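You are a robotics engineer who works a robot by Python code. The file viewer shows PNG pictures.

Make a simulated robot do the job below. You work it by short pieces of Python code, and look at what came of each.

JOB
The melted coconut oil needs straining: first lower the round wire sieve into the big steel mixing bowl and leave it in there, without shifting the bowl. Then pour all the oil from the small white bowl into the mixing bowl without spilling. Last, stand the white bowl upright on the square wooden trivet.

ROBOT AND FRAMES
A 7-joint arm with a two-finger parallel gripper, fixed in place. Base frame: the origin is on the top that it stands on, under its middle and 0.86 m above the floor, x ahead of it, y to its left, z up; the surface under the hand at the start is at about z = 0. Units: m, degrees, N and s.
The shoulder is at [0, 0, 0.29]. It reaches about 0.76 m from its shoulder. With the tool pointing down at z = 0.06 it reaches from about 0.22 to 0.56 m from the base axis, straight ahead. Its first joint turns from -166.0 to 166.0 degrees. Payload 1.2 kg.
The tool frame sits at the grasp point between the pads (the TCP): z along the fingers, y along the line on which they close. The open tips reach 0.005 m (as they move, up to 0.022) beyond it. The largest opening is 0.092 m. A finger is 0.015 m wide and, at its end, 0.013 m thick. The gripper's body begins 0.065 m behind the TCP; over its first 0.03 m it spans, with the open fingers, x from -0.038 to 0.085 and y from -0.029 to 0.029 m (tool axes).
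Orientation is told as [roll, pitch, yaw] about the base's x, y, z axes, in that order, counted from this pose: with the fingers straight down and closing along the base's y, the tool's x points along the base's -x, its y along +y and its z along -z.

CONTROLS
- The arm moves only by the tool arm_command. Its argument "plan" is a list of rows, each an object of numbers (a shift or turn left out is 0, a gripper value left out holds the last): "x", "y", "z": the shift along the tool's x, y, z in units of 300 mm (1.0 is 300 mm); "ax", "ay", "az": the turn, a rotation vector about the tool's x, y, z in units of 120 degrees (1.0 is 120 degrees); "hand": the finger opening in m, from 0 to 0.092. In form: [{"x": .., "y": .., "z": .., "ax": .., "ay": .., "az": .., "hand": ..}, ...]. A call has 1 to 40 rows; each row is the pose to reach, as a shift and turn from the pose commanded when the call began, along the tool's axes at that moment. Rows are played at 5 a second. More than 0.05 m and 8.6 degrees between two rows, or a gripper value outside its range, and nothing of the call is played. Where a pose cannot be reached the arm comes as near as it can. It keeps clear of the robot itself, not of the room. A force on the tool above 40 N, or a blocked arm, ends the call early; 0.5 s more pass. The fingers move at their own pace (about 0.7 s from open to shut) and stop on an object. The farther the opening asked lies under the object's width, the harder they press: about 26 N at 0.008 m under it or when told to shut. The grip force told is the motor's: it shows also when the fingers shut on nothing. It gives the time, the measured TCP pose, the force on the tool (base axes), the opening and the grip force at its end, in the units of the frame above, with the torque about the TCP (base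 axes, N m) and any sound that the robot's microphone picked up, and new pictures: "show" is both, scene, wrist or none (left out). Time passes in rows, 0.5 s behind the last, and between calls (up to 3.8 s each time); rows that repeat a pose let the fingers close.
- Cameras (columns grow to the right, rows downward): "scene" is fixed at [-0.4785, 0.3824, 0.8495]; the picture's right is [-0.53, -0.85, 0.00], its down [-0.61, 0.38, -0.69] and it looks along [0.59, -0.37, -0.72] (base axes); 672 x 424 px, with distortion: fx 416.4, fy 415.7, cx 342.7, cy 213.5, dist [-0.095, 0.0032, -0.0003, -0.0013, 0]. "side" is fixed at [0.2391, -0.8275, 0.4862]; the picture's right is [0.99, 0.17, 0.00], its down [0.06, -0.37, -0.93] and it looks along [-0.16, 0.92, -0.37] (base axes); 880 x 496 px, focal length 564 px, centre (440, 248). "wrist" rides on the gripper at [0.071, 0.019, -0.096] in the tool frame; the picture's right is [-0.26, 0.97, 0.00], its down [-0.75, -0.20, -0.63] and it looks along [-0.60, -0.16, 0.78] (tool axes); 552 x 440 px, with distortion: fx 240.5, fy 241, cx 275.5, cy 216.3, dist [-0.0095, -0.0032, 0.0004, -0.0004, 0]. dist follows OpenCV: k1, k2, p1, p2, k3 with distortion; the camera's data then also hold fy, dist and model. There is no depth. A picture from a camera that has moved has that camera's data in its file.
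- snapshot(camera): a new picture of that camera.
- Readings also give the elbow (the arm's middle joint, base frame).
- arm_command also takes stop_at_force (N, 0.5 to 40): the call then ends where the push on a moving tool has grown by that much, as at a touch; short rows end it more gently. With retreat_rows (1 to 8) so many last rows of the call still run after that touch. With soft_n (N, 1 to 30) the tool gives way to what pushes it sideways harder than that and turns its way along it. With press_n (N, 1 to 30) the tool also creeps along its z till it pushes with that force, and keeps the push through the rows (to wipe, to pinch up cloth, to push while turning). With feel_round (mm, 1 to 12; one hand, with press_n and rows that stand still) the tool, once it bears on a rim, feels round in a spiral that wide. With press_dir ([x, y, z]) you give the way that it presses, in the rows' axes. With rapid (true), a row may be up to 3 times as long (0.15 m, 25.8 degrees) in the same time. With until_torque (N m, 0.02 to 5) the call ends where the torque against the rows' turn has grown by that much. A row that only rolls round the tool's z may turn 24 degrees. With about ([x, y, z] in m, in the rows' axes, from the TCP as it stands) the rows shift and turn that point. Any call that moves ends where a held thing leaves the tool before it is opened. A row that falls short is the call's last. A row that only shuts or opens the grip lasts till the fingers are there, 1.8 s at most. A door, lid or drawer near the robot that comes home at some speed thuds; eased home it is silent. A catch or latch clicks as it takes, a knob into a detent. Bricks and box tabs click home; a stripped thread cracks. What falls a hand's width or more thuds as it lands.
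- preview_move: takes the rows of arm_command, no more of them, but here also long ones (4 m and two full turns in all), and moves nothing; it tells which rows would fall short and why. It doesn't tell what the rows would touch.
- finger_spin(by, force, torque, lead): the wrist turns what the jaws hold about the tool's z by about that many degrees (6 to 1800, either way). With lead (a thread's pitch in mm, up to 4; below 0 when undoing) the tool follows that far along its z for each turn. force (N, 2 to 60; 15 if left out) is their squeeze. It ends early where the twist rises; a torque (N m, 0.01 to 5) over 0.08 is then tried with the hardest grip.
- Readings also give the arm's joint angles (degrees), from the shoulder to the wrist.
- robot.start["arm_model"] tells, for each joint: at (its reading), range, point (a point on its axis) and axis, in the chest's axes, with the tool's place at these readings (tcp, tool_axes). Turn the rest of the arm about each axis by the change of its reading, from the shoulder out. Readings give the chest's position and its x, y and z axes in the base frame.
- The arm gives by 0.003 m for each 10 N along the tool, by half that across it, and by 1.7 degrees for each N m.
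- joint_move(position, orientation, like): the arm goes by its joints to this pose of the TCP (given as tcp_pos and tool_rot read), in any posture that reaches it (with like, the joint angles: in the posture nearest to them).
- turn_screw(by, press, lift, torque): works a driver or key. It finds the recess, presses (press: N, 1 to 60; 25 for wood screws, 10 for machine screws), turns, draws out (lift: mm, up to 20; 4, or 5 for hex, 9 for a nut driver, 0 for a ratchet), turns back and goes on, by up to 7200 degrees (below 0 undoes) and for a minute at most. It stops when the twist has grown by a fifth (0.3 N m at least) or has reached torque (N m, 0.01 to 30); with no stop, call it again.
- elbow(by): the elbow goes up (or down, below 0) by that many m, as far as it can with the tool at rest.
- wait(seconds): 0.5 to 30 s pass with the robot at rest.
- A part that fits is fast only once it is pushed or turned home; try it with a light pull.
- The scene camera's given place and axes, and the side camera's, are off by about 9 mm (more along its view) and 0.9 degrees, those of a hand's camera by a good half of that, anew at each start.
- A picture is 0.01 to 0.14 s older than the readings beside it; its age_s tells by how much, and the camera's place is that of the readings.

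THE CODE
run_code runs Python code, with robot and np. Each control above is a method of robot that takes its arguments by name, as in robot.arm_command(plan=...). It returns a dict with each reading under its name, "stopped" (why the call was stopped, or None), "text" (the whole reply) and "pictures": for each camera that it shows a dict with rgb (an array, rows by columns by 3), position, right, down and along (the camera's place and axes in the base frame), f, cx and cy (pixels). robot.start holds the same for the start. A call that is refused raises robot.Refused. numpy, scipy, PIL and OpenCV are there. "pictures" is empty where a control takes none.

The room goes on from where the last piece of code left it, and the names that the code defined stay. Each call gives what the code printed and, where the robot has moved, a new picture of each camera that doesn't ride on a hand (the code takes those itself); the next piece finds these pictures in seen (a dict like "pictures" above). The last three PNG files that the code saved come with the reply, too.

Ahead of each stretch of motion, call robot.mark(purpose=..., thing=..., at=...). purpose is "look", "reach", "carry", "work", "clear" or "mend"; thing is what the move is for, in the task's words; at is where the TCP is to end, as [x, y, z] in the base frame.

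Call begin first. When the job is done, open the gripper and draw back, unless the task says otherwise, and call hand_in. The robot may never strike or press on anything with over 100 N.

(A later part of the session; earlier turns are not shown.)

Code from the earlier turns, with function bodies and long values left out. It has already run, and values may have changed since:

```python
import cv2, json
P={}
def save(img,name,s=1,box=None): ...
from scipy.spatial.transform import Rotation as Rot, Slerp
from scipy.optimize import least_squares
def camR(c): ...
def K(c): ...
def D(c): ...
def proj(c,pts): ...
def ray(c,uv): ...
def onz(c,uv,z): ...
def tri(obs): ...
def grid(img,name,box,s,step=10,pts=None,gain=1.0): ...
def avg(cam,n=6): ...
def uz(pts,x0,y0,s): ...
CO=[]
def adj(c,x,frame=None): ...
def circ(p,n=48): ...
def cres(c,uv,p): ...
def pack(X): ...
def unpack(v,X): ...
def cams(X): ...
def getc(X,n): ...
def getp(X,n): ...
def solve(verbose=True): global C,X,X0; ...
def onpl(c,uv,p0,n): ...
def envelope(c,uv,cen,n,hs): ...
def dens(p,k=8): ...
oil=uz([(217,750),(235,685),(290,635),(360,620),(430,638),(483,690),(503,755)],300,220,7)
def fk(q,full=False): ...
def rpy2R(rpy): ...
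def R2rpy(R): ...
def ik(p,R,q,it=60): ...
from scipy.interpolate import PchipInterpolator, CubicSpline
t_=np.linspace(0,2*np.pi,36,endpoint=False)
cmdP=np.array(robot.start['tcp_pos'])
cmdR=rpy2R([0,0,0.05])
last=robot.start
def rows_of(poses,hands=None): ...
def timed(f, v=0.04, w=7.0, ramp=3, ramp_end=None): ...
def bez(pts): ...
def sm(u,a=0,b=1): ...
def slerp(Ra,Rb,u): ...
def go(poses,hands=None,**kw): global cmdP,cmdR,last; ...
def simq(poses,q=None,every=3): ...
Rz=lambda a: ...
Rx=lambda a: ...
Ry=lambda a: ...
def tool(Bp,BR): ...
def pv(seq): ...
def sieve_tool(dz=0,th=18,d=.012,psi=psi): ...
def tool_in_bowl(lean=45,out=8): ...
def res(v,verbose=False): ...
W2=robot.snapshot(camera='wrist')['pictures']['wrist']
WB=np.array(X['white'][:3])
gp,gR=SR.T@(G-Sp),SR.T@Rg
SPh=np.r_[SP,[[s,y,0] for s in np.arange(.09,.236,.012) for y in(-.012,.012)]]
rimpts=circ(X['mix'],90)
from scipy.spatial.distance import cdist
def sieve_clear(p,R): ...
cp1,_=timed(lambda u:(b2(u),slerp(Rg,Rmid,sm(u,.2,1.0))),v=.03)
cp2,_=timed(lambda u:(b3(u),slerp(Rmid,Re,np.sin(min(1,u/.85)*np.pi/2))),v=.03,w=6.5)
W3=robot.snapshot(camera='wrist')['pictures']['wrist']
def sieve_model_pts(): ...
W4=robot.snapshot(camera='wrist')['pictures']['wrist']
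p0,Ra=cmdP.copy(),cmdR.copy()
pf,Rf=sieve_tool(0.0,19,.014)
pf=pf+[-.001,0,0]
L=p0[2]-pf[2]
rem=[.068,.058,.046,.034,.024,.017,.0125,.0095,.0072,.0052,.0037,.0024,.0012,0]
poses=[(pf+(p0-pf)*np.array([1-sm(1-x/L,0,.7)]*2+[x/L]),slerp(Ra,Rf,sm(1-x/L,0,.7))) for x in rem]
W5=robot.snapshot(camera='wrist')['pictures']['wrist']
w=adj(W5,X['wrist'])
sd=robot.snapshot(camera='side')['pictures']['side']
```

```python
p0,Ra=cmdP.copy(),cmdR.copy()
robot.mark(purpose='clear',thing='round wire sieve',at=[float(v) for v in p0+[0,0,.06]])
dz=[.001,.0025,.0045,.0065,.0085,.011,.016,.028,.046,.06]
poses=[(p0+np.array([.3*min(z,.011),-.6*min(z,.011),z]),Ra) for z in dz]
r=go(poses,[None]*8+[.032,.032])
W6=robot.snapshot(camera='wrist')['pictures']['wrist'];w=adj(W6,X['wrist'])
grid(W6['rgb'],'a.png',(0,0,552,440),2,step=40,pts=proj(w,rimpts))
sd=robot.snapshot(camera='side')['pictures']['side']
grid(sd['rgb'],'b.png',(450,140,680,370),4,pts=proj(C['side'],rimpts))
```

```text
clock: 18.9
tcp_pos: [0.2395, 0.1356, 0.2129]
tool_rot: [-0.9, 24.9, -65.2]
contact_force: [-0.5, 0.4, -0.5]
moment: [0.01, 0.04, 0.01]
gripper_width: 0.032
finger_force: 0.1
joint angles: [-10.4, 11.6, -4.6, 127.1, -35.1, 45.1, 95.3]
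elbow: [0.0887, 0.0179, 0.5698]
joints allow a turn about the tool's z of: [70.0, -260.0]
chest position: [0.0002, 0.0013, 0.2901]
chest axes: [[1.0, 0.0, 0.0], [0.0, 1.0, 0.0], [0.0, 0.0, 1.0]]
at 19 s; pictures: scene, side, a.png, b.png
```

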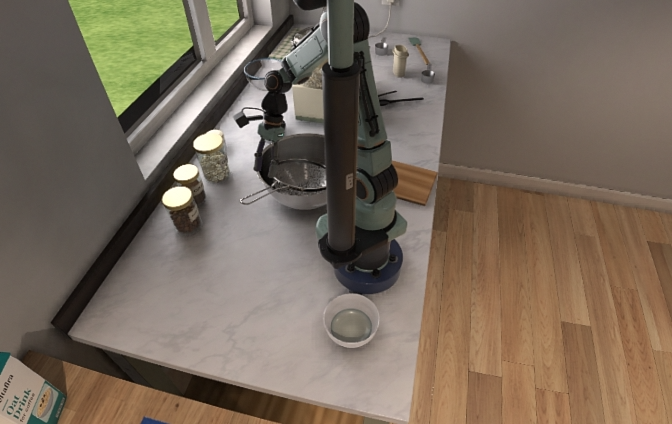

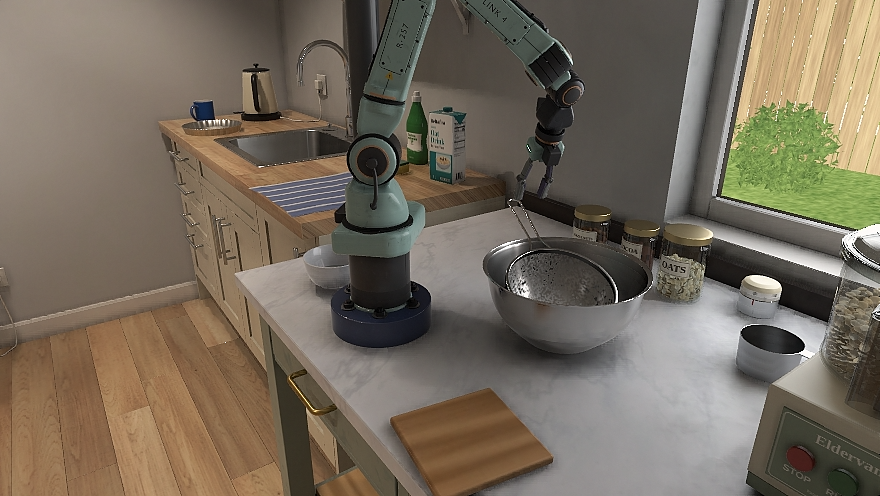

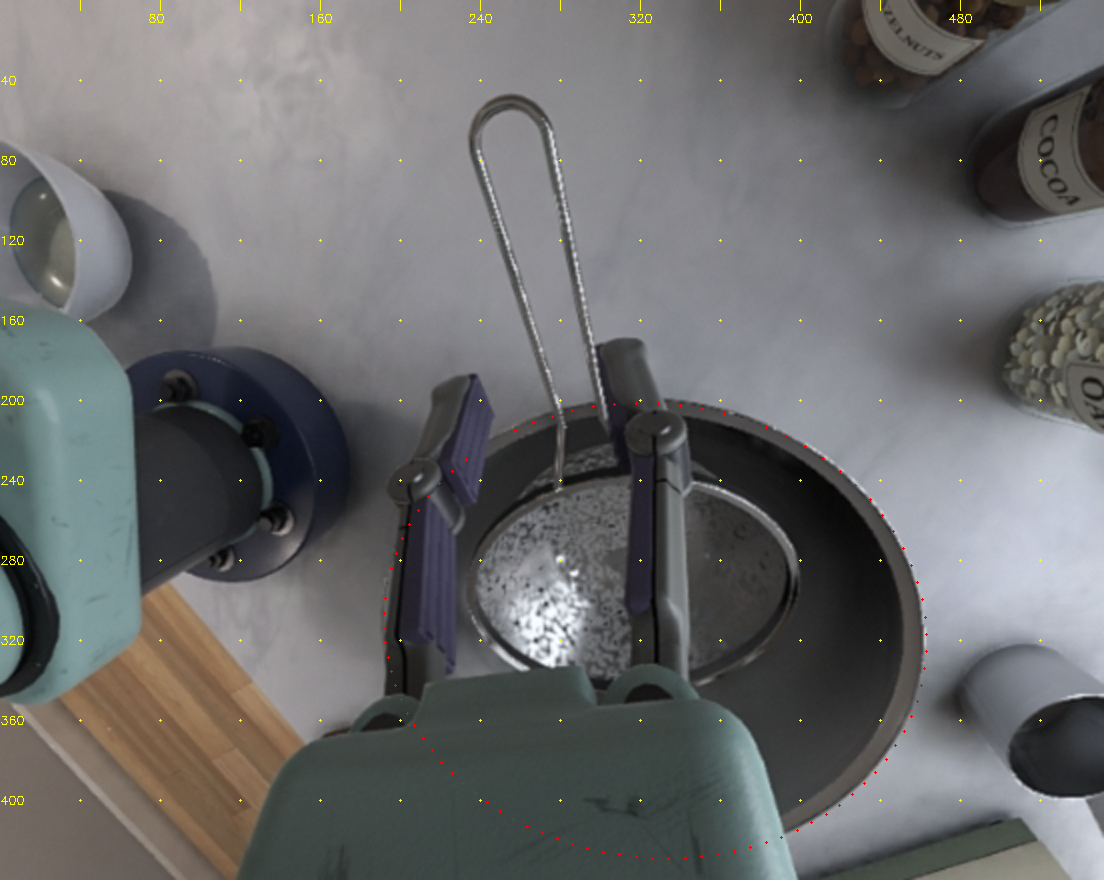

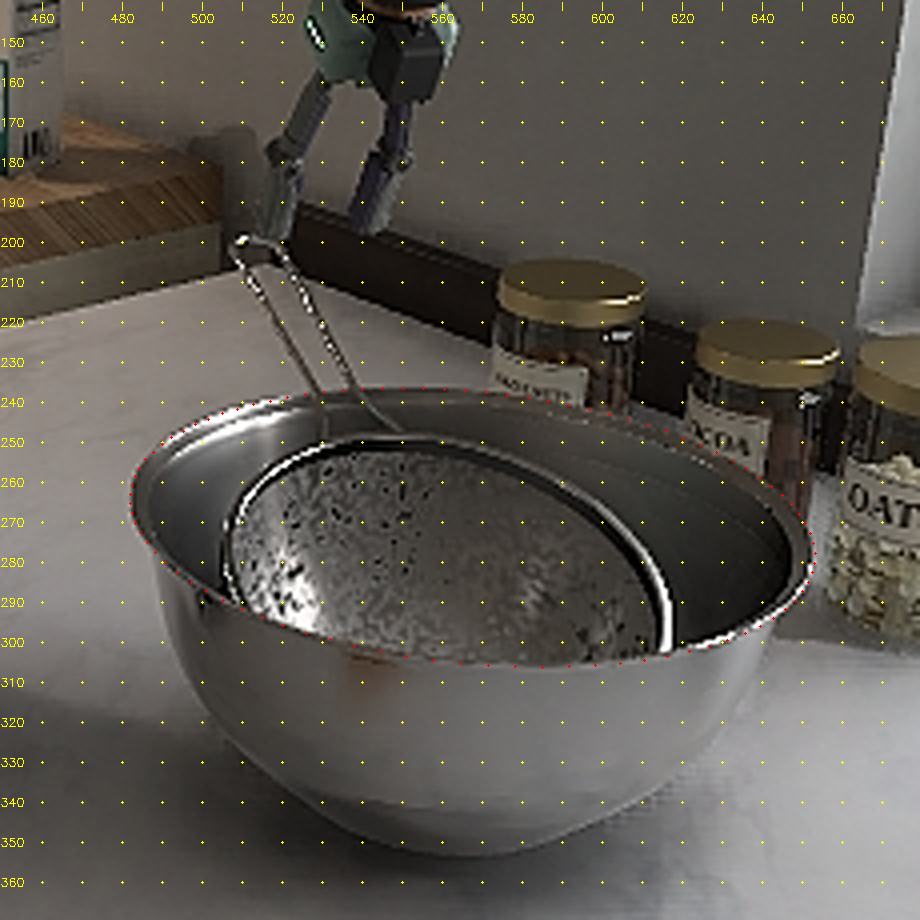

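```python
Sd=C['side'];S=C['scene']
a=uz([(226,550),(245,495),(300,455),(400,436),(490,450),(570,485),(635,540),(667,610),(667,645),(232,598)],450,140,4)
b_=uz([(470,590),(490,535),(540,493),(600,476),(700,482),(760,515),(797,575),(775,640),(720,675),(520,668),(483,635)],0,0,2)
s=least_squares(lambda x:np.r_[cres(Sd,a,[*x[:3],.0886,*x[3:]]),cres(w,b_,[*x[:3],.0886,*x[3:]])],[.295,.02,.09,.28,.13])
SV2=s.x;print(s.x,s.fun.std(),np.degrees(np.hypot(*s.x[3:])))
hend=tri([(Sd,uz([(256,240)],450,140,4)[0]),(w,uz([(510,101)],0,0,2)[0])]);print(hend)
# bowl shift
A=cv2.cvtColor(P['side']['rgb'],cv2.COLOR_RGB2GRAY).astype(np.float32)[308:360,490:645];B=cv2.cvtColor(sd['rgb'],cv2.COLOR_RGB2GRAY).astype(np.float32)[308:360,490:645]
print(cv2.findTransformECC(A,B,np.eye(2,3,dtype=np.float32),cv2.MOTION_TRANSLATION))
tp,tR=tool_in_bowl(42,8);phi=122
Gw,Rw=tool(WB,Rz(phi));print(Gw,R2rpy(Rw))
prew=Gw+np.array([0,0,.035])-Rw[:,2]*.03
p0,Ra=cmdP.copy(),cmdR.copy()
b4=bez([p0,(.2,.2,.29),(.02,.34,.25),prew+[.05,.04,.09],prew])
poses,_=timed(lambda u:(b4(u),slerp(Ra,Rw,sm(u,0,.95))),v=.042,w=7.5)
simq(poses);print(len(poses),pv(poses+[(Gw,Rw)]))
hp=np.linspace([.245,.125,.128],hend[0],12)
print([round(cdist([p+R@[0,0,.022],p+R@[.085,.019,-.09]],hp).min(),3) for p,R in poses[:9]])
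grid(W6['rgb'],'a.png',(0,50,180,300),4,step=20,pts=np.r_[proj(w,circ(X['white'])),proj(w,circ(getc(X,'ptop')))])
```

```text
[0.2952 0.0137 0.0915 0.2603 0.1207] 0.6974276644521978 16.437320180156775
(array([0.206 , 0.2205, 0.1626]), [array([-0.,  0.]), array([-0., -0.])])
(0.9998635253987289, array([[ 1.    ,  0.    , -0.0186],
       [ 0.    ,  1.    , -0.0146]], dtype=float32))
[-0.1569  0.1824  0.0576] [-10.7091  41.4999  24.8574]
0 [0.236 0.141 0.222] [-11.  10.  -4. 127. -36.  46.  97.] 0.0 elbow [0.08 0.01 0.57]
3 [0.176 0.199 0.252] [-19.   6.   4. 126. -40.  51. 108.] 0.0 elbow [0.05 0.02 0.58]
6 [0.104 0.24  0.251] [-27.   9.  13. 124. -43.  54. 109.] 0.0 elbow [0.06 0.04 0.57]
9 [0.036 0.258 0.237] [-37.  15.  20. 123. -42.  56. 104.] 0.0 elbow [0.08 0.07 0.56]
12 [-0.031  0.255  0.211] [-48.  23.  25. 123. -38.  56.  94.] 0.0 elbow [0.08 0.11 0.55]
15 [-0.103  0.224  0.163] [-63.  32.  27. 126. -28.  50.  81.] 0.0 elbow [0.07 0.16 0.52]
18 [-0.142  0.196  0.115] [-71.  40.  27. 131. -22.  37.  76.] 0.0 elbow [0.05 0.2  0.5 ]
19 every row is in reach
[np.float64(0.062), np.float64(0.068), np.float64(0.073), np.float64(0.08), np.float64(0.095), np.float64(0.114), np.float64(0.134), np.float64(0.154), np.float64(0.174)]
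at 19 s; pictures: scene, side, a.png
```

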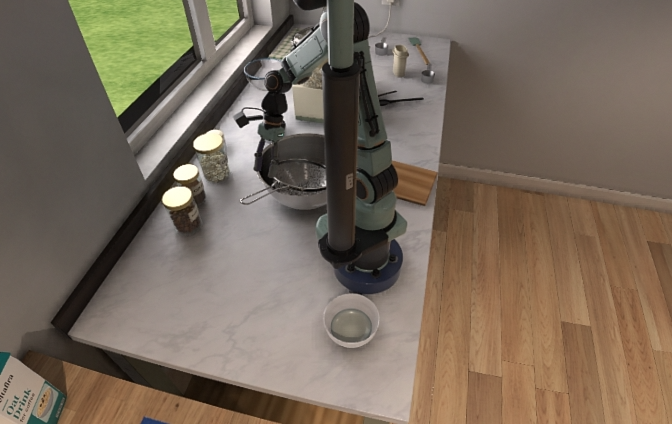

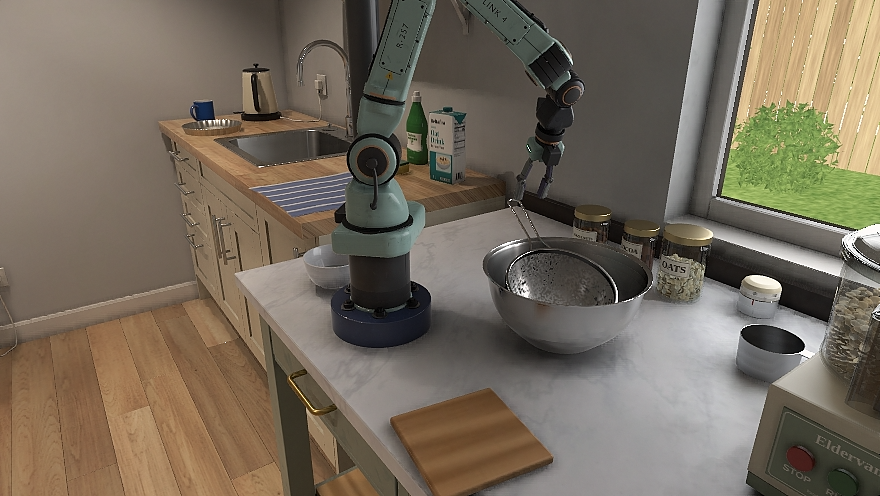

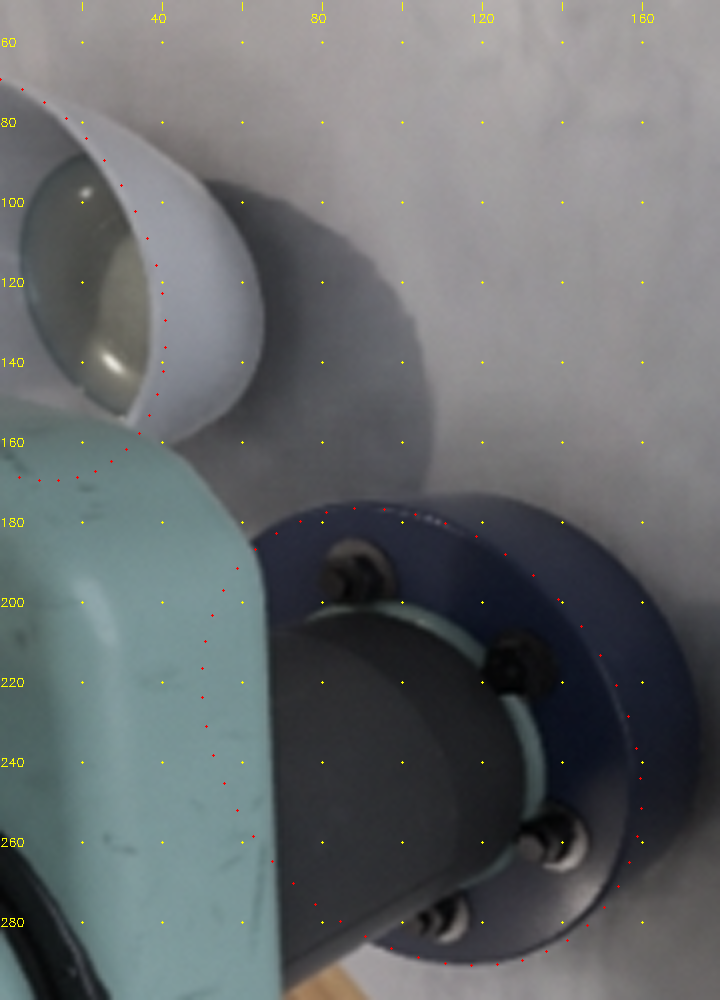

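```python
save(np.hstack([x['rgb'][150:330,190:350] for x in (W2,W3,W4,W5)]),'a.png',2.4)
sc=robot.snapshot(camera='scene')['pictures']['scene']
for uv in [(316,222),(319,238),(335,268),(407,224),(322,255),(340,262),(361,253)]:
    print(uv,[onz(S,uv,z)[0][:2] for z in (.14,.18,.2)])
for uv in [(333,250),(388,257),(424,230),(424,208),(335,220)]:
    d=ray(Sd,uv)[0];o=Sd['position'];print(uv,[(o+d*(y-o[1])/d[1]).round(3) for y in (-.08,-.05,.09,.13)])
grid(sc['rgb'],'b.png',(300,200,430,360),6,gain=2.0)
```

```text
(316, 222) [array([0.0802, 0.0918]), array([0.048 , 0.1082]), array([0.0319, 0.1164])]
(319, 238) [array([0.0355, 0.1097]), array([0.0058, 0.1251]), array([-0.0091,  0.1328])]
(335, 268) [array([-0.0523,  0.1222]), array([-0.077 ,  0.1368]), array([-0.0894,  0.1441])]
(407, 224) [array([-0.035 , -0.0806]), array([-0.0607, -0.0544]), array([-0.0735, -0.0413])]
(322, 255) [array([-0.0087,  0.1279]), array([-0.0359,  0.1422]), array([-0.0495,  0.1494])]
(340, 262) [array([-0.0447,  0.1052]), array([-0.0698,  0.1208]), array([-0.0824,  0.1287])]
(361, 253) [array([-0.0483,  0.0546]), array([-0.0732,  0.0731]), array([-0.0857,  0.0824])]
(333, 250) [array([-0.048, -0.08 ,  0.163]), array([-0.06 , -0.05 ,  0.149]), array([-0.115,  0.09 ,  0.088]), array([-0.131,  0.13 ,  0.07 ])]
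(388, 257) [array([ 0.037, -0.08 ,  0.157]), array([ 0.029, -0.05 ,  0.144]), array([-0.011,  0.09 ,  0.082]), array([-0.022,  0.13 ,  0.064])]
(424, 230) [array([ 0.092, -0.08 ,  0.204]), array([ 0.086, -0.05 ,  0.192]), array([0.057, 0.09 , 0.139]), array([0.049, 0.13 , 0.123])]
(424, 208) [array([ 0.092, -0.08 ,  0.237]), array([ 0.086, -0.05 ,  0.227]), array([0.057, 0.09 , 0.18 ]), array([0.049, 0.13 , 0.166])]
(335, 220) [array([-0.041, -0.08 ,  0.211]), array([-0.053, -0.05 ,  0.2  ]), array([-0.107,  0.09 ,  0.147]), array([-0.122,  0.13 ,  0.132])]
at 19 s; pictures: a.png, b.png
```

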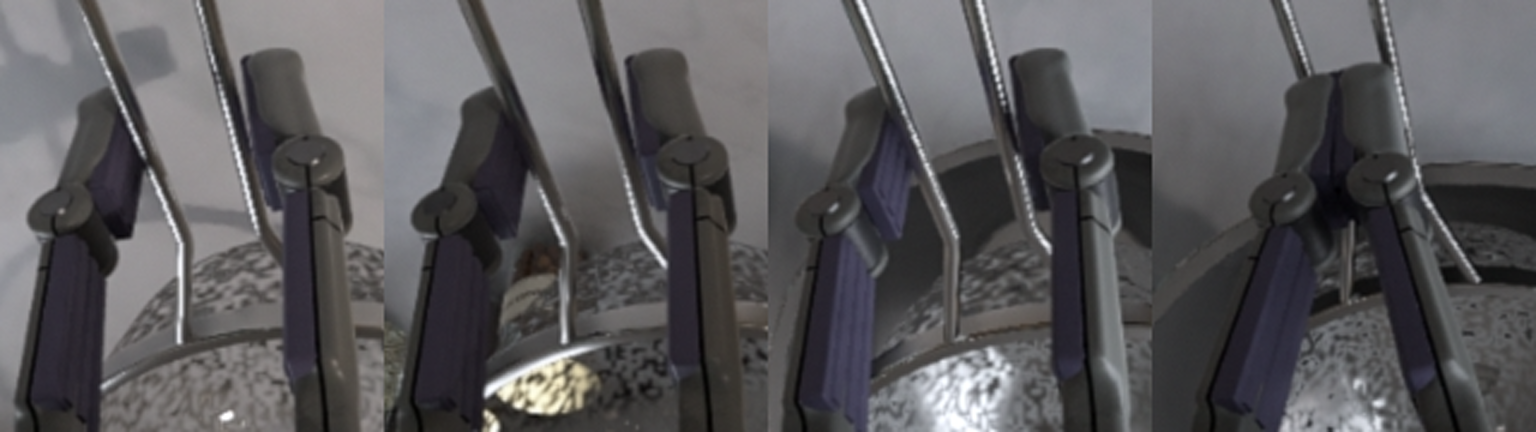

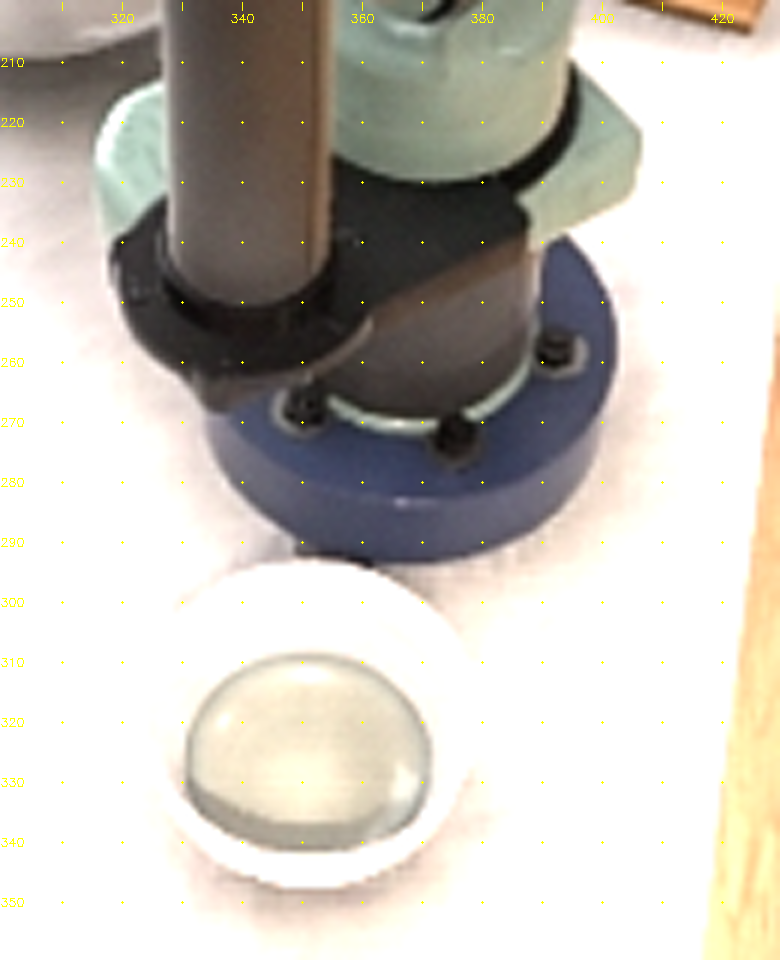

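```python
robot.mark(purpose='reach',thing='small white bowl',at=[float(v) for v in Gw])
r=go(poses)
W7=robot.snapshot(camera='wrist')['pictures']['wrist'];w=adj(W7,X['wrist'])
grid(W7['rgb'],'a.png',(40,100,380,400),3,step=20,pts=np.r_[proj(w,circ(X['white'])),proj(w,Gw)])
sc=robot.snapshot(camera='scene')['pictures']['scene']
pm,Rm=np.array(last['tcp_pos']),rpy2R(last['tool_rot'])
tips=lambda hw:np.array([pm+Rm@[x,y,z] for x in(-.0075,.0075) for y in(-hw,hw) for z in (.021,)])
grid(sc['rgb'],'b.png',(250,250,400,370),6,pts=proj(S,tips(.016)))
```

```text
clock: 23.2
tcp_pos: [-0.1419, 0.1938, 0.1129]
tool_rot: [-10.9, 41.5, 24.7]
contact_force: [0.2, -0.1, 0.4]
moment: [0.02, 0.04, -0.04]
gripper_width: 0.032
finger_force: 0.1
joint angles: [-71.4, 40.0, 26.3, 131.0, -21.7, 36.5, 76.4]
elbow: [0.054, 0.1999, 0.4961]
joints allow a turn about the tool's z of: [100.0, -70.0]
chest position: [0.0002, 0.0013, 0.2901]
chest axes: [[1.0, 0.0, 0.0], [0.0, 1.0, 0.0], [0.0, 0.0, 1.0]]
at 23 s; pictures: scene, side, a.png, b.png
```

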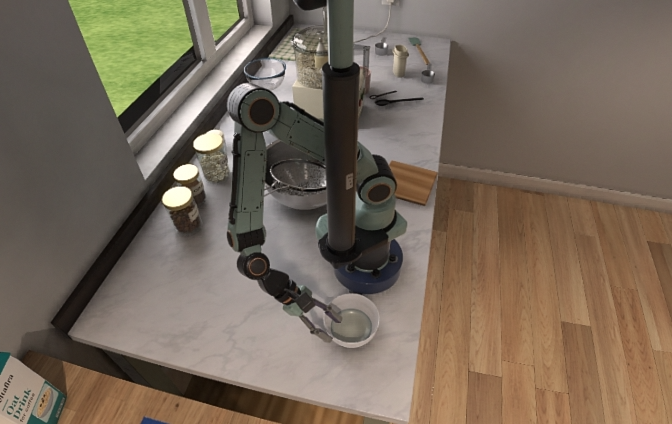

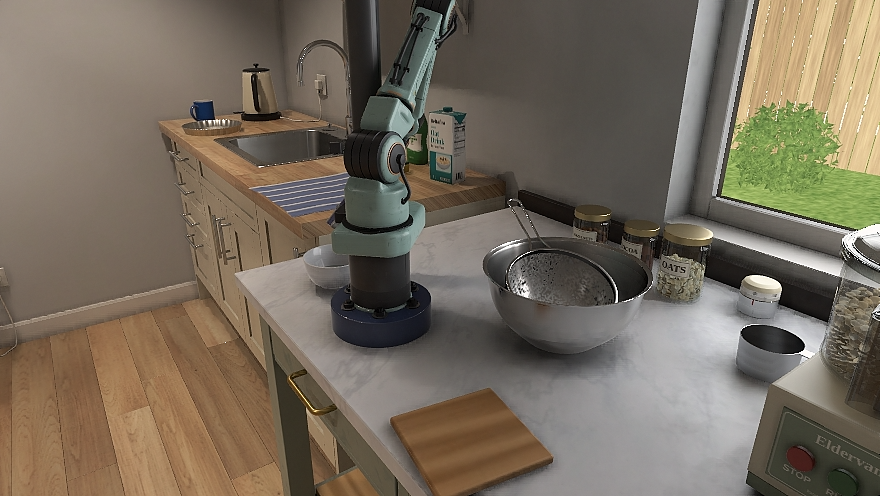

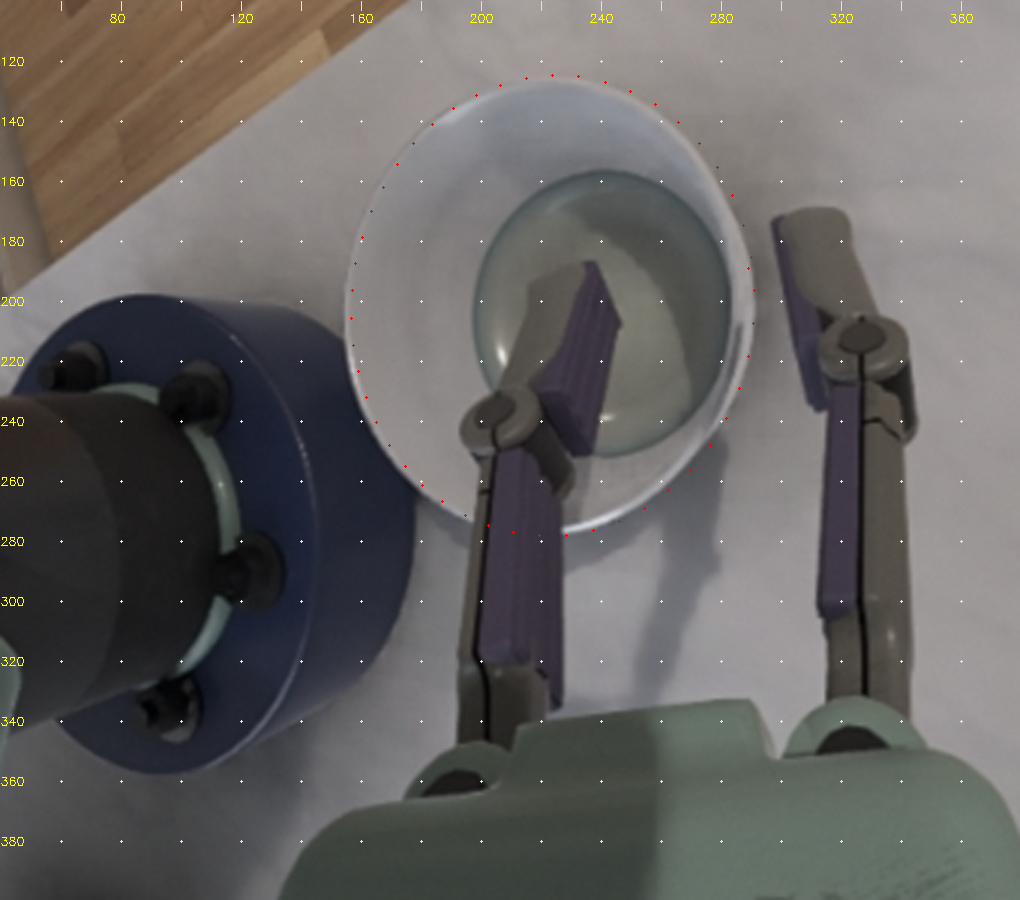

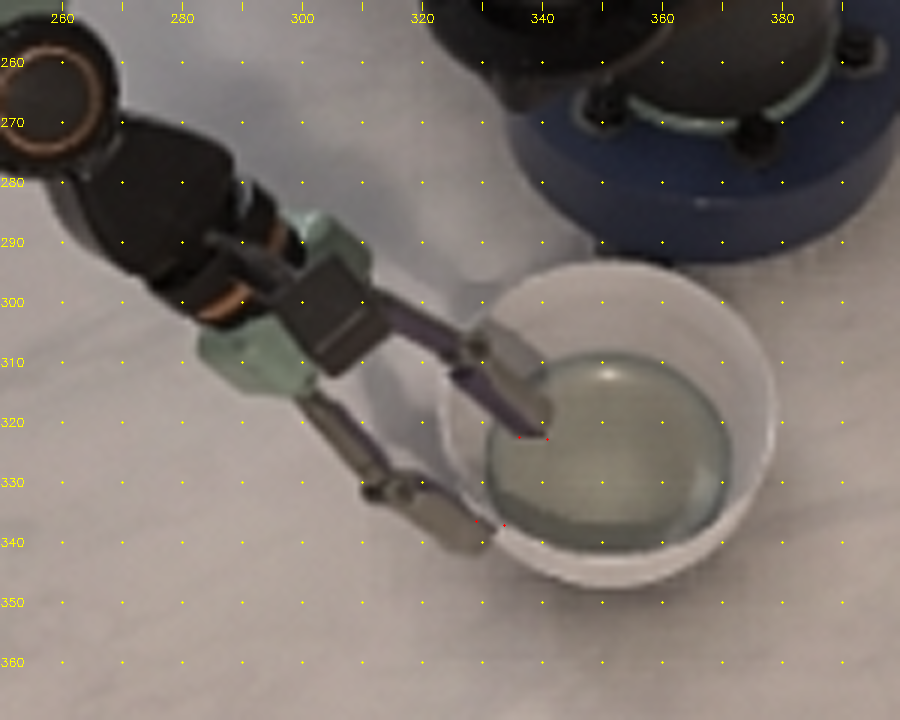

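```python
rim7=uz([(345,315),(358,235),(395,163),(460,103),(550,78),(630,94),(700,150),(743,225),(756,310),(740,390),(700,455),(640,510),(575,533),(440,502),(388,445),(357,380)],40,100,3)
oil7=uz([(473,310),(487,245),(530,192),(600,170),(670,190),(718,245),(732,315),(715,385),(670,438),(610,457),(488,385)],40,100,3)
obs=[(C[c],uv) for n_,c,uv in CO if n_=='white']+[(w,rim7)]
s=least_squares(lambda x:np.concatenate([cres(c,uv,x) for c,uv in obs]),X['white']);print(s.x,s.fun.std());WBf=s.x
s=least_squares(lambda x:np.r_[cres(w,oil7,[*WBf[:2],*x]),cres(S,oil,[*WBf[:2],*x])],[.022,.045]);print('oil',s.x,s.fun.std())
print((onpl(w,uz([(594,262),(553,395),(775,218)],40,100,3),pm+Rm@[.0075,0,0],Rm[:,0])-pm)@Rm)
print((onpl(w,uz([(621,322),(591,450),(813,405)],40,100,3),pm+Rm@[-.0075,0,0],Rm[:,0])-pm)@Rm)
print(cmdP-pm)
```

```text
[-0.1292  0.1308  0.0608  0.0601] 0.5095355554256027
oil [0.0247 0.0445] 0.5325199754747583
[[ 0.0075 -0.0171  0.0188]
 [ 0.0075 -0.0186 -0.0168]
 [ 0.0075  0.0168  0.0192]]
[[-0.0075 -0.0173  0.0199]
 [-0.0075 -0.0189 -0.0139]
 [-0.0075  0.0173 -0.0133]]
[0.0004 0.0019 0.0017]
at 23 s; pictures: none, as the robot has not moved
```

```python
WB=WBf[:3].copy()
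tp,tR=tool_in_bowl(42,8);tp=np.array([.0573,-.003,-.004])
Gw,Rw=tool(WB,Rz(phi))
robot.mark(purpose='reach',thing='small white bowl',at=[float(v) for v in Gw])
p0=cmdP.copy();Gc=Gw+[0,.0007,.0005]
poses,_=timed(lambda u:(p0+(Gc-p0)*u,Rw),v=.018,ramp=2,ramp_end=4)
r=go(poses+[(Gc,Rw)]*3,[None]*(len(poses)+1)+[0.0,0.0])
W8=robot.snapshot(camera='wrist')['pictures']['wrist'];w=adj(W8,X['wrist'])
grid(W8['rgb'],'a.png',(0,50,380,400),3,step=20,pts=np.r_[proj(w,circ(WBf))])
sc=robot.snapshot(camera='scene')['pictures']['scene']
grid(sc['rgb'],'b.png',(250,250,400,370),6,pts=proj(S,circ(WBf)));print(Gw)
```

```text
clock: 25.8
tcp_pos: [-0.1554, 0.1805, 0.0546]
tool_rot: [-11.2, 41.6, 24.6]
contact_force: [0.7, -1.6, 1.9]
mean force: [0.23, -0.3, 0.86]
moment: [-0.14, -0.02, 0.06]
gripper_width: 0.0059
finger_force: 26.0
joint angles: [-74.4, 52.6, 27.0, 130.4, -14.4, 25.9, 71.1]
elbow: [0.0549, 0.2413, 0.4471]
joints allow a turn about the tool's z of: [100.0, -20.0]
chest position: [0.0002, 0.0013, 0.2901]
chest axes: [[1.0, 0.0, 0.0], [0.0, 1.0, 0.0], [0.0, 0.0, 1.0]]
[-0.157   0.181   0.0568]
at 26 s; pictures: scene, side, a.png, b.png
```

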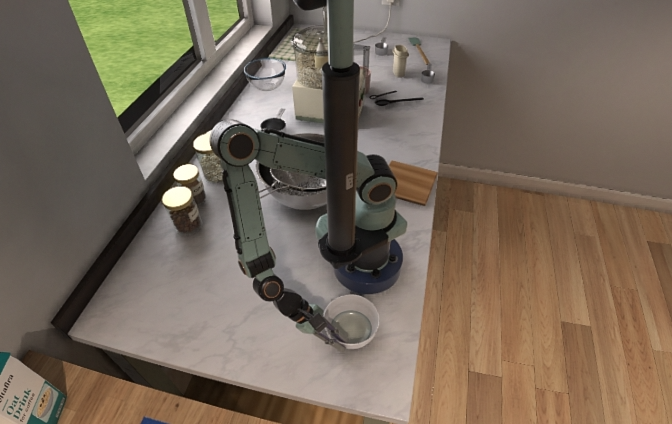

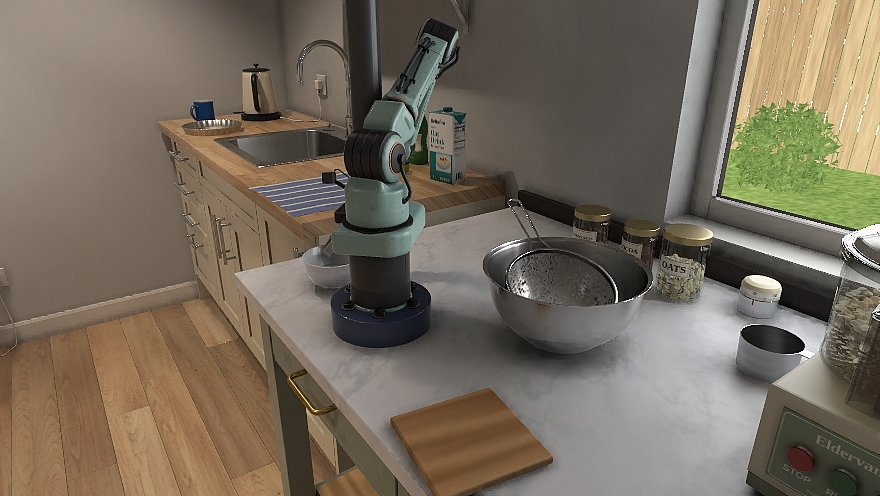

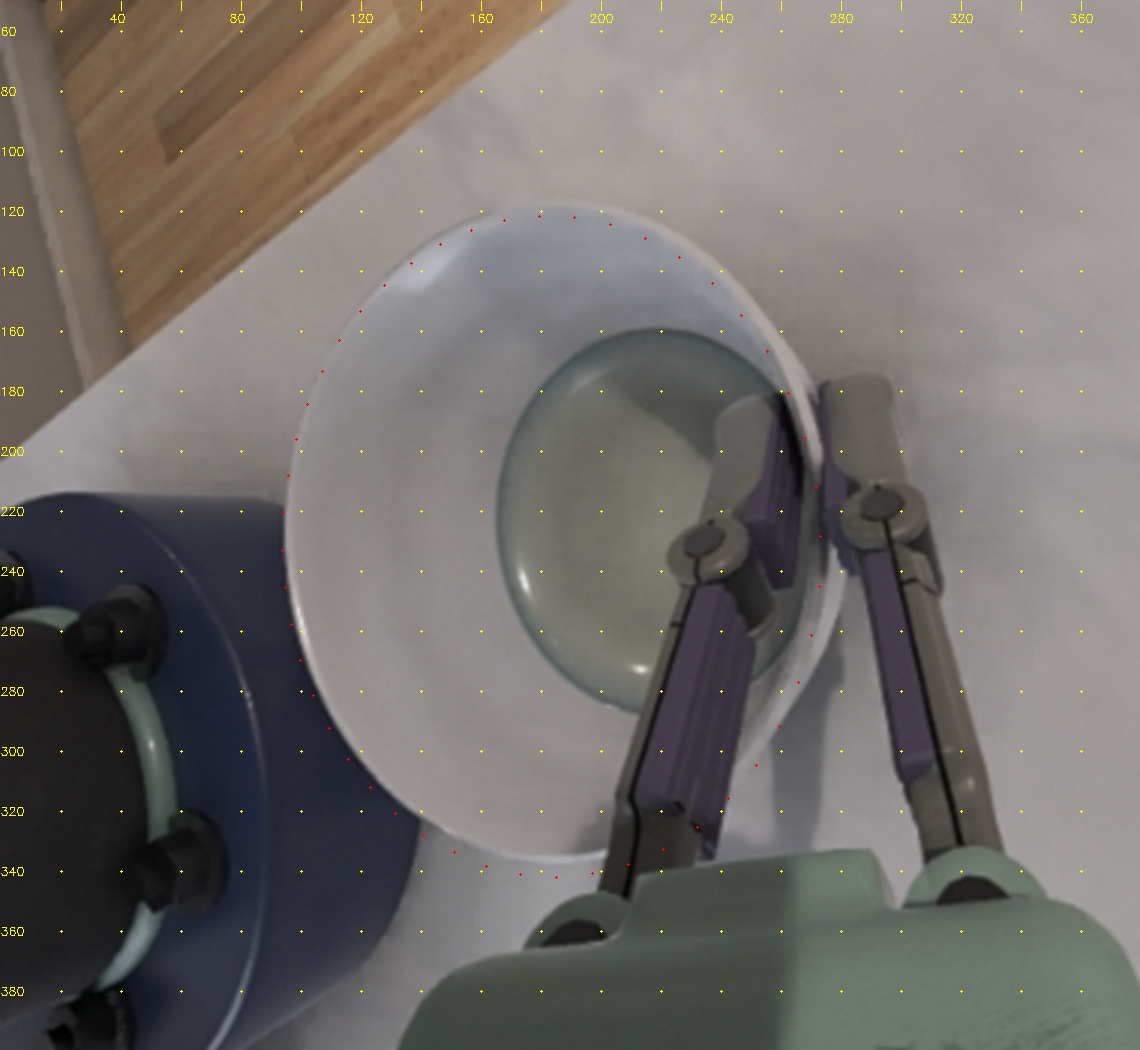

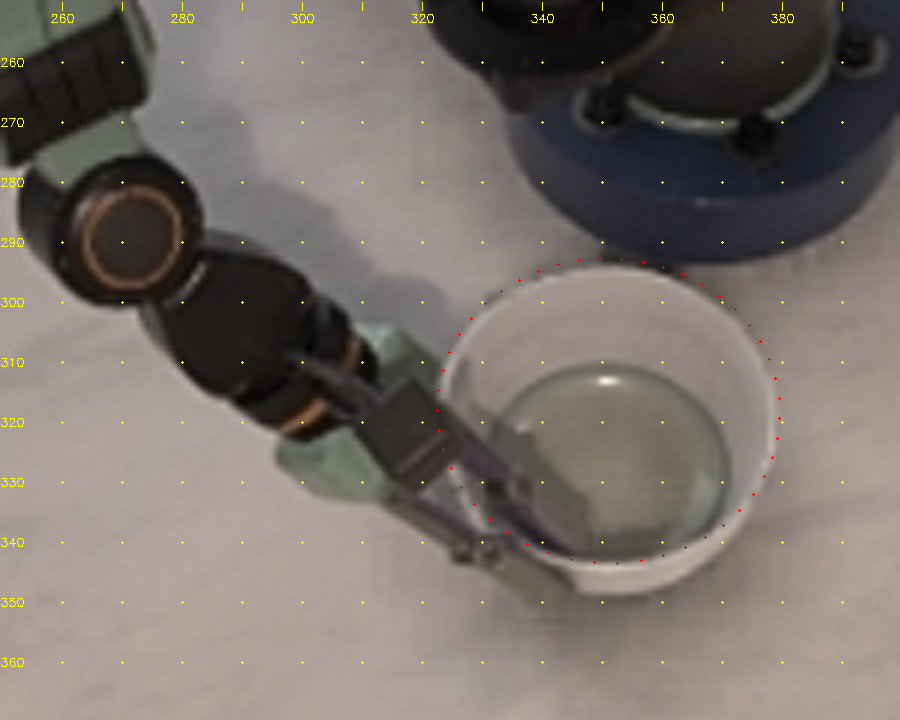

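```python
def fit_inhand(Wp,uv,x0=None):
    w=adj(Wp,X['wrist']);pm,Rm=np.array(last['tcp_pos']),rpy2R(last['tool_rot'])
    c0=pm-(Rm@tR.T)@tp
    s=least_squares(lambda x:cres(w,uv,[*x[:3],.0601,*x[3:]]),[*c0,0,0]);print(s.x,np.degrees(s.x[3:]),s.fun.std());return s.x
rim8=uz([(285,535),(296,440),(335,340),(400,262),(480,215),(560,202),(650,222),(730,280),(790,355),(832,650),(780,730),(560,862),(480,850),(400,805),(335,725),(297,625)],0,50,3)
f8=fit_inhand(W8,rim8)
robot.mark(purpose='carry',thing='small white bowl',at=[.353,-.055,.22])
B0=cmdP-Rz(phi)@tp
b5=bez([B0,B0+[0,0,.035],B0+[0,.03,.035],(-.10,.225,.11)])
poses,_=timed(lambda u:tool(b5(u),Rz(phi-10*sm(u,.3,1))),v=.018,ramp=4,ramp_end=4)
t=pv(poses);print(len(poses),t)
if t.startswith('every'):
    r=go(poses)
    W9=robot.snapshot(camera='wrist')['pictures']['wrist']
    grid(W9['rgb'],'a.png',(0,50,380,400),3,step=20,pts=rim8)
```

```text
[-0.1317  0.1323  0.0604 -0.0294  0.0006] [-1.6822  0.033 ] 1.1043833686968352
11 every row is in reach
clock: 28.4
tcp_pos: [-0.1177, 0.2792, 0.1029]
tool_rot: [-10.6, 41.2, 14.9]
contact_force: [0.0, 0.7, -2.6]
moment: [0.11, 0.02, 0.01]
gripper_width: 0.0059
finger_force: 25.3
joint angles: [-64.5, 47.8, 29.0, 115.5, -19.6, 42.9, 81.2]
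elbow: [0.0862, 0.2179, 0.4635]
joints allow a turn about the tool's z of: [100.0, -120.0]
chest position: [0.0002, 0.0013, 0.2901]
chest axes: [[1.0, 0.0, 0.0], [0.0, 1.0, 0.0], [0.0, 0.0, 1.0]]
at 28 s; pictures: scene, side, a.png
```

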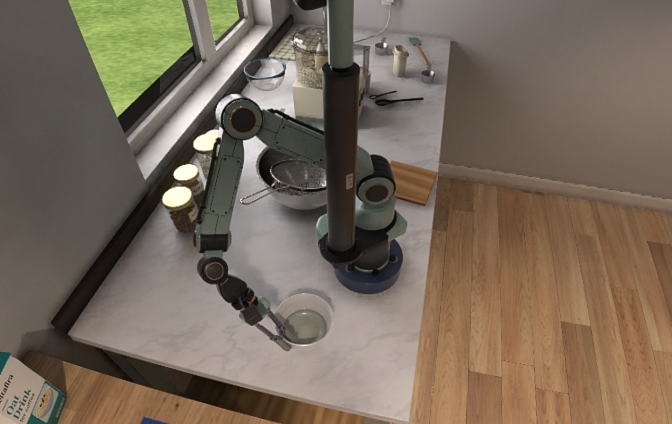

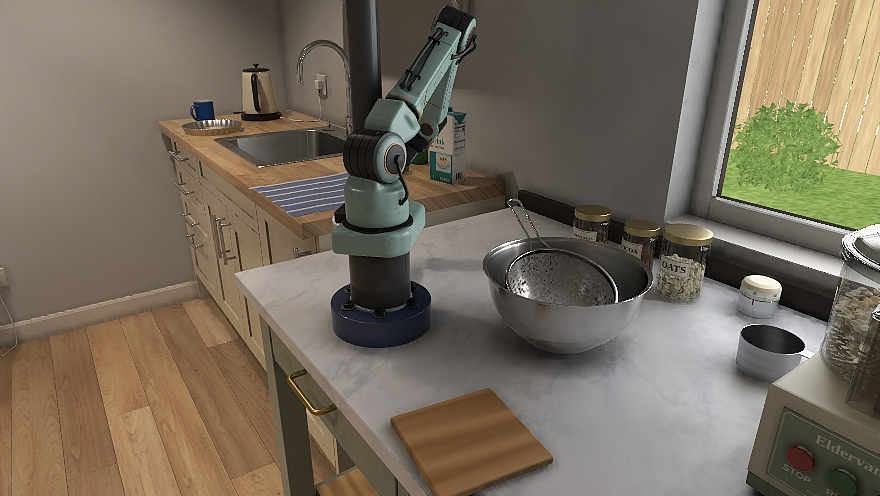

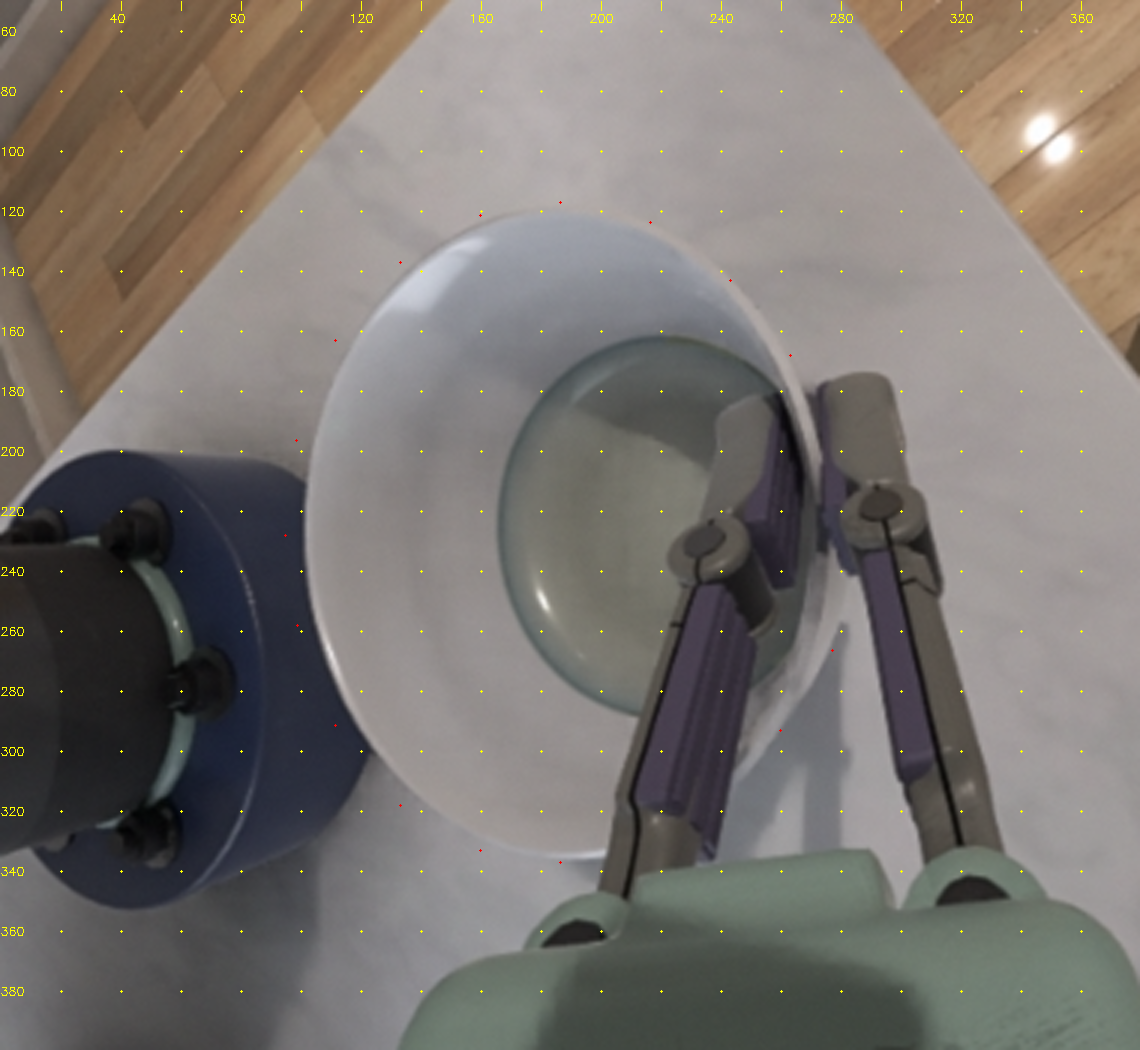

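```python
rim9=uz([(305,530),(316,440),(352,348),(410,270),(485,222),(565,208),(650,227),(730,284),(790,359),(828,650),(778,730),(565,858),(485,844),(410,797),(352,718),(317,625)],0,50,3)
f9=fit_inhand(W9,rim9)
pm,Rm=np.array(last['tcp_pos']),rpy2R(last['tool_rot'])
BR=Rot.from_rotvec([*f9[3:],0]).as_matrix()@Rz(phi-10)
tp,tR=BR.T@(pm-f9[:3]),BR.T@Rm;print(tp,tR)
wprof=[(0.025,-.0608),(.044,-.051),(.051,-.041),(.055,-.031),(.058,-.02),(.06,0)]
WP=np.concatenate([np.c_[r*np.cos(t_),r*np.sin(t_),h+0*t_] for r,h in wprof]+[[[0,0,-.0608]]])
GP=np.array([[x,y,z] for x in(-.038,0,.04) for y in(-.029,.029) for z in(-.065,-.095)]+[[x,y,z] for x in(.06,.1) for y in(0,.04) for z in(-.085,-.125)]+[[.04*np.cos(a),.04*np.sin(a),z] for a in t_[::4] for z in(-.15,-.2,-.235)])
svr=circ([*SV2[:3],.09,*SV2[3:]],60)
OB=np.r_[rimpts,svr,hp]
def wclear(p,R):
    BR=R@tR.T;Bp=p-BR@tp;q=WP@BR.T+Bp;g=GP@R.T+p
    tilt=np.degrees(np.arccos(BR[2,2]))
    blk=np.linalg.norm(np.maximum(0,np.maximum([-.09,-.08,.135]-q,q-[.065,.15,.9])),axis=1).min()
    return 'c',Bp.round(3),'lip',(Bp+BR@[0,.06,0]).round(3),'tilt',round(tilt),'low',round(q[:,2].min(),3),'bowl',round(cdist(q,OB).min(),3),'grip',round(cdist(g,OB).min(),3),'blk',round(blk,3)
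PY=-5
def pour(t):
    BR=Rz(PY)@Rx(-t)
    lip=np.array([.297,np.interp(t,[0,50,115],[0.0,.004,.01]),float(PchipInterpolator([0,30,55,80,120],[.215,.182,.15,.138,.145])(t))])
    return tool(lip-BR@[0,.06,0],BR)
def bowl_of(p,R): BR=R@tR.T;return p-BR@tp,BR
Bs,BRs=bowl_of(cmdP,cmdR);Be,BRe=bowl_of(*pour(25))
b6=bez([Bs,(-.06,.28,.14),(.08,.31,.26),(.22,.16,.31),(.29,.0,.25),Be])
E0=Rz(phi-10).T@BRs
def carry(u):
    return tool(b6(u),Rz(phi-10+(PY-phi+10)*u)@Rx(-25*sm(u,.6,1.0))@slerp(E0,np.eye(3),sm(u,0,.3)))
cposes,_=timed(carry,v=.03,w=6,ramp=5,ramp_end=6)
pposes=[pour(t) for t in (35,45,55,65,75,85,95,105,115)]
for p,R in cposes[::2]+pposes: print(*wclear(p,R))
simq(cposes+pposes);print(len(cposes),pv(cposes[1::2]+pposes))
```

```text
[-0.1031  0.2247  0.1058  0.0197  0.0108] [1.1308 0.6161] 1.0469055596770607
[ 0.0559 -0.0069 -0.0041] [[ 0.1077  0.987  -0.119 ]
 [ 0.7483 -0.0016  0.6633]
 [ 0.6545 -0.1605 -0.7388]]
c [-0.103  0.226  0.11 ] lip [-0.159  0.205  0.11 ] tilt 1 low 0.049 bowl 0.254 grip 0.221 blk 0.032
c [-0.092  0.237  0.118] lip [-0.15   0.219  0.118] tilt 1 low 0.056 bowl 0.243 grip 0.21 blk 0.033
c [-0.067  0.251  0.136] lip [-0.127  0.242  0.137] tilt 1 low 0.075 bowl 0.217 grip 0.189 blk 0.041
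c [-0.032  0.26   0.162] lip [-0.092  0.26   0.162] tilt 0 low 0.101 bowl 0.181 grip 0.162 blk 0.05
c [0.006 0.259 0.187] lip [-0.053  0.268  0.187] tilt 0 low 0.126 bowl 0.146 grip 0.133 blk 0.049
c [0.045 0.249 0.21 ] lip [-0.012  0.267  0.21 ] tilt 0 low 0.149 bowl 0.109 grip 0.11 blk 0.039
c [0.084 0.231 0.229] lip [0.03  0.257 0.229] tilt 0 low 0.169 bowl 0.076 grip 0.098 blk 0.024
c [0.122 0.207 0.245] lip [0.072 0.24  0.245] tilt 0 low 0.184 bowl 0.052 grip 0.102 blk 0.02
c [0.157 0.177 0.255] lip [0.112 0.217 0.255] tilt 0 low 0.194 bowl 0.047 grip 0.129 blk 0.036
c [0.19  0.143 0.261] lip [0.15  0.188 0.261] tilt 0 low 0.2 bowl 0.057 grip 0.15 blk 0.065
c [0.219 0.106 0.261] lip [0.186 0.156 0.259] tilt 2 low 0.2 bowl 0.067 grip 0.158 blk 0.094
c [0.244 0.069 0.258] lip [0.218 0.123 0.25 ] tilt 7 low 0.194 bowl 0.074 grip 0.169 blk 0.119
c [0.264 0.033 0.25 ] lip [0.245 0.088 0.237] tilt 13 low 0.185 bowl 0.077 grip 0.167 blk 0.139
c [ 0.279 -0.002  0.238] lip [0.269 0.053 0.219] tilt 19 low 0.173 bowl 0.086 grip 0.156 blk 0.154
c [ 0.289 -0.031  0.226] lip [0.286 0.024 0.202] tilt 23 low 0.16 bowl 0.071 grip 0.145 blk 0.164
c [ 0.292 -0.047  0.217] lip [0.295 0.007 0.191] tilt 25 low 0.151 bowl 0.055 grip 0.138 blk 0.167
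c [ 0.292 -0.052  0.213] lip [0.297 0.002 0.188] tilt 25 low 0.148 bowl 0.05 grip 0.136 blk 0.167
c [ 0.293 -0.046  0.21 ] lip [0.297 0.003 0.175] tilt 35 low 0.143 bowl 0.052 grip 0.142 blk 0.168
c [ 0.293 -0.039  0.203] lip [0.297 0.004 0.161] tilt 45 low 0.136 bowl 0.053 grip 0.144 blk 0.169
c [ 0.294 -0.03   0.199] lip [0.297 0.004 0.15 ] tilt 55 low 0.134 bowl 0.056 grip 0.132 blk 0.169
c [ 0.295 -0.02   0.198] lip [0.297 0.005 0.143] tilt 65 low 0.134 bowl 0.063 grip 0.113 blk 0.17
c [ 0.296 -0.009  0.197] lip [0.297 0.006 0.139] tilt 75 low 0.135 bowl 0.07 grip 0.093 blk 0.171
c [0.297 0.002 0.198] lip [0.297 0.007 0.138] tilt 85 low 0.138 bowl 0.071 grip 0.073 blk 0.172
c [0.297 0.013 0.198] lip [0.297 0.008 0.138] tilt 95 low 0.138 bowl 0.07 grip 0.055 blk 0.173
c [0.298 0.025 0.198] lip [0.297 0.009 0.14 ] tilt 105 low 0.14 bowl 0.069 grip 0.039 blk 0.174
c [0.299 0.035 0.197] lip [0.297 0.01  0.143] tilt 115 low 0.143 bowl 0.068 grip 0.028 blk 0.174
0 [-0.117  0.281  0.107] [-64.  48.  29. 115. -20.  43.  82.] 0.0 elbow [0.09 0.21 0.47]
3 [-0.088  0.3    0.122] [-58.  45.  30. 115. -23.  44.  86.] 0.0 elbow [0.11 0.2  0.48]
6 [-0.025  0.316  0.158] [-45.  40.  30. 114. -28.  48.  94.] 0.0 elbow [0.13 0.16 0.5 ]
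9 [0.045 0.308 0.195] [-31.  34.  30. 114. -35.  52. 101.] 0.0 elbow [0.15 0.11 0.52]
12 [0.115 0.279 0.225] [-17.  29.  28. 113. -43.  56. 107.] 0.0 elbow [0.15 0.06 0.53]
15 [0.179 0.233 0.246] [ -3.  26.  25. 111. -51.  60. 112.] 0.0 elbow [0.15 0.02 0.54]
18 [0.237 0.174 0.257] [  9.  27.  22. 108. -58.  64. 115.] 0.0 elbow [ 0.16 -0.01  0.54]
21 [0.284 0.109 0.256] [ 17.  27.  17. 103. -59.  66. 116.] 0.0 elbow [ 0.15 -0.04  0.53]
24 [0.319 0.043 0.247] [ 19.  26.   8. 101. -51.  67. 111.] 0.0 elbow [ 0.15 -0.05  0.54]
27 [ 0.341 -0.02   0.231] [ 17.  26.  -2. 100. -40.  64. 105.] 0.0 elbow [ 0.15 -0.05  0.54]
30 [ 0.347 -0.058  0.216] [ 18.  27.  -6. 100. -35.  61. 105.] 0.0 elbow [ 0.15 -0.05  0.53]
33 [ 0.348 -0.059  0.21 ] [  6.  25. -12. 103. -21.  60. 100.] 0.0 elbow [ 0.15 -0.02  0.54]
36 [ 0.35  -0.031  0.202] [-27.  30. -23. 103.  19.  59.  92.] 0.0 elbow [0.16 0.07 0.53]
39 [0.353 0.005 0.205] [-51.  51. -37.  93.  46.  68.  83.] 0.0 elbow [0.17 0.18 0.45]
41 [0.355 0.03  0.205] [-61.  75. -53.  82.  53.  80.  72.] 0.0 elbow [0.16 0.24 0.35]
33 every row is in reach
at 28 s; pictures: scene, side
```

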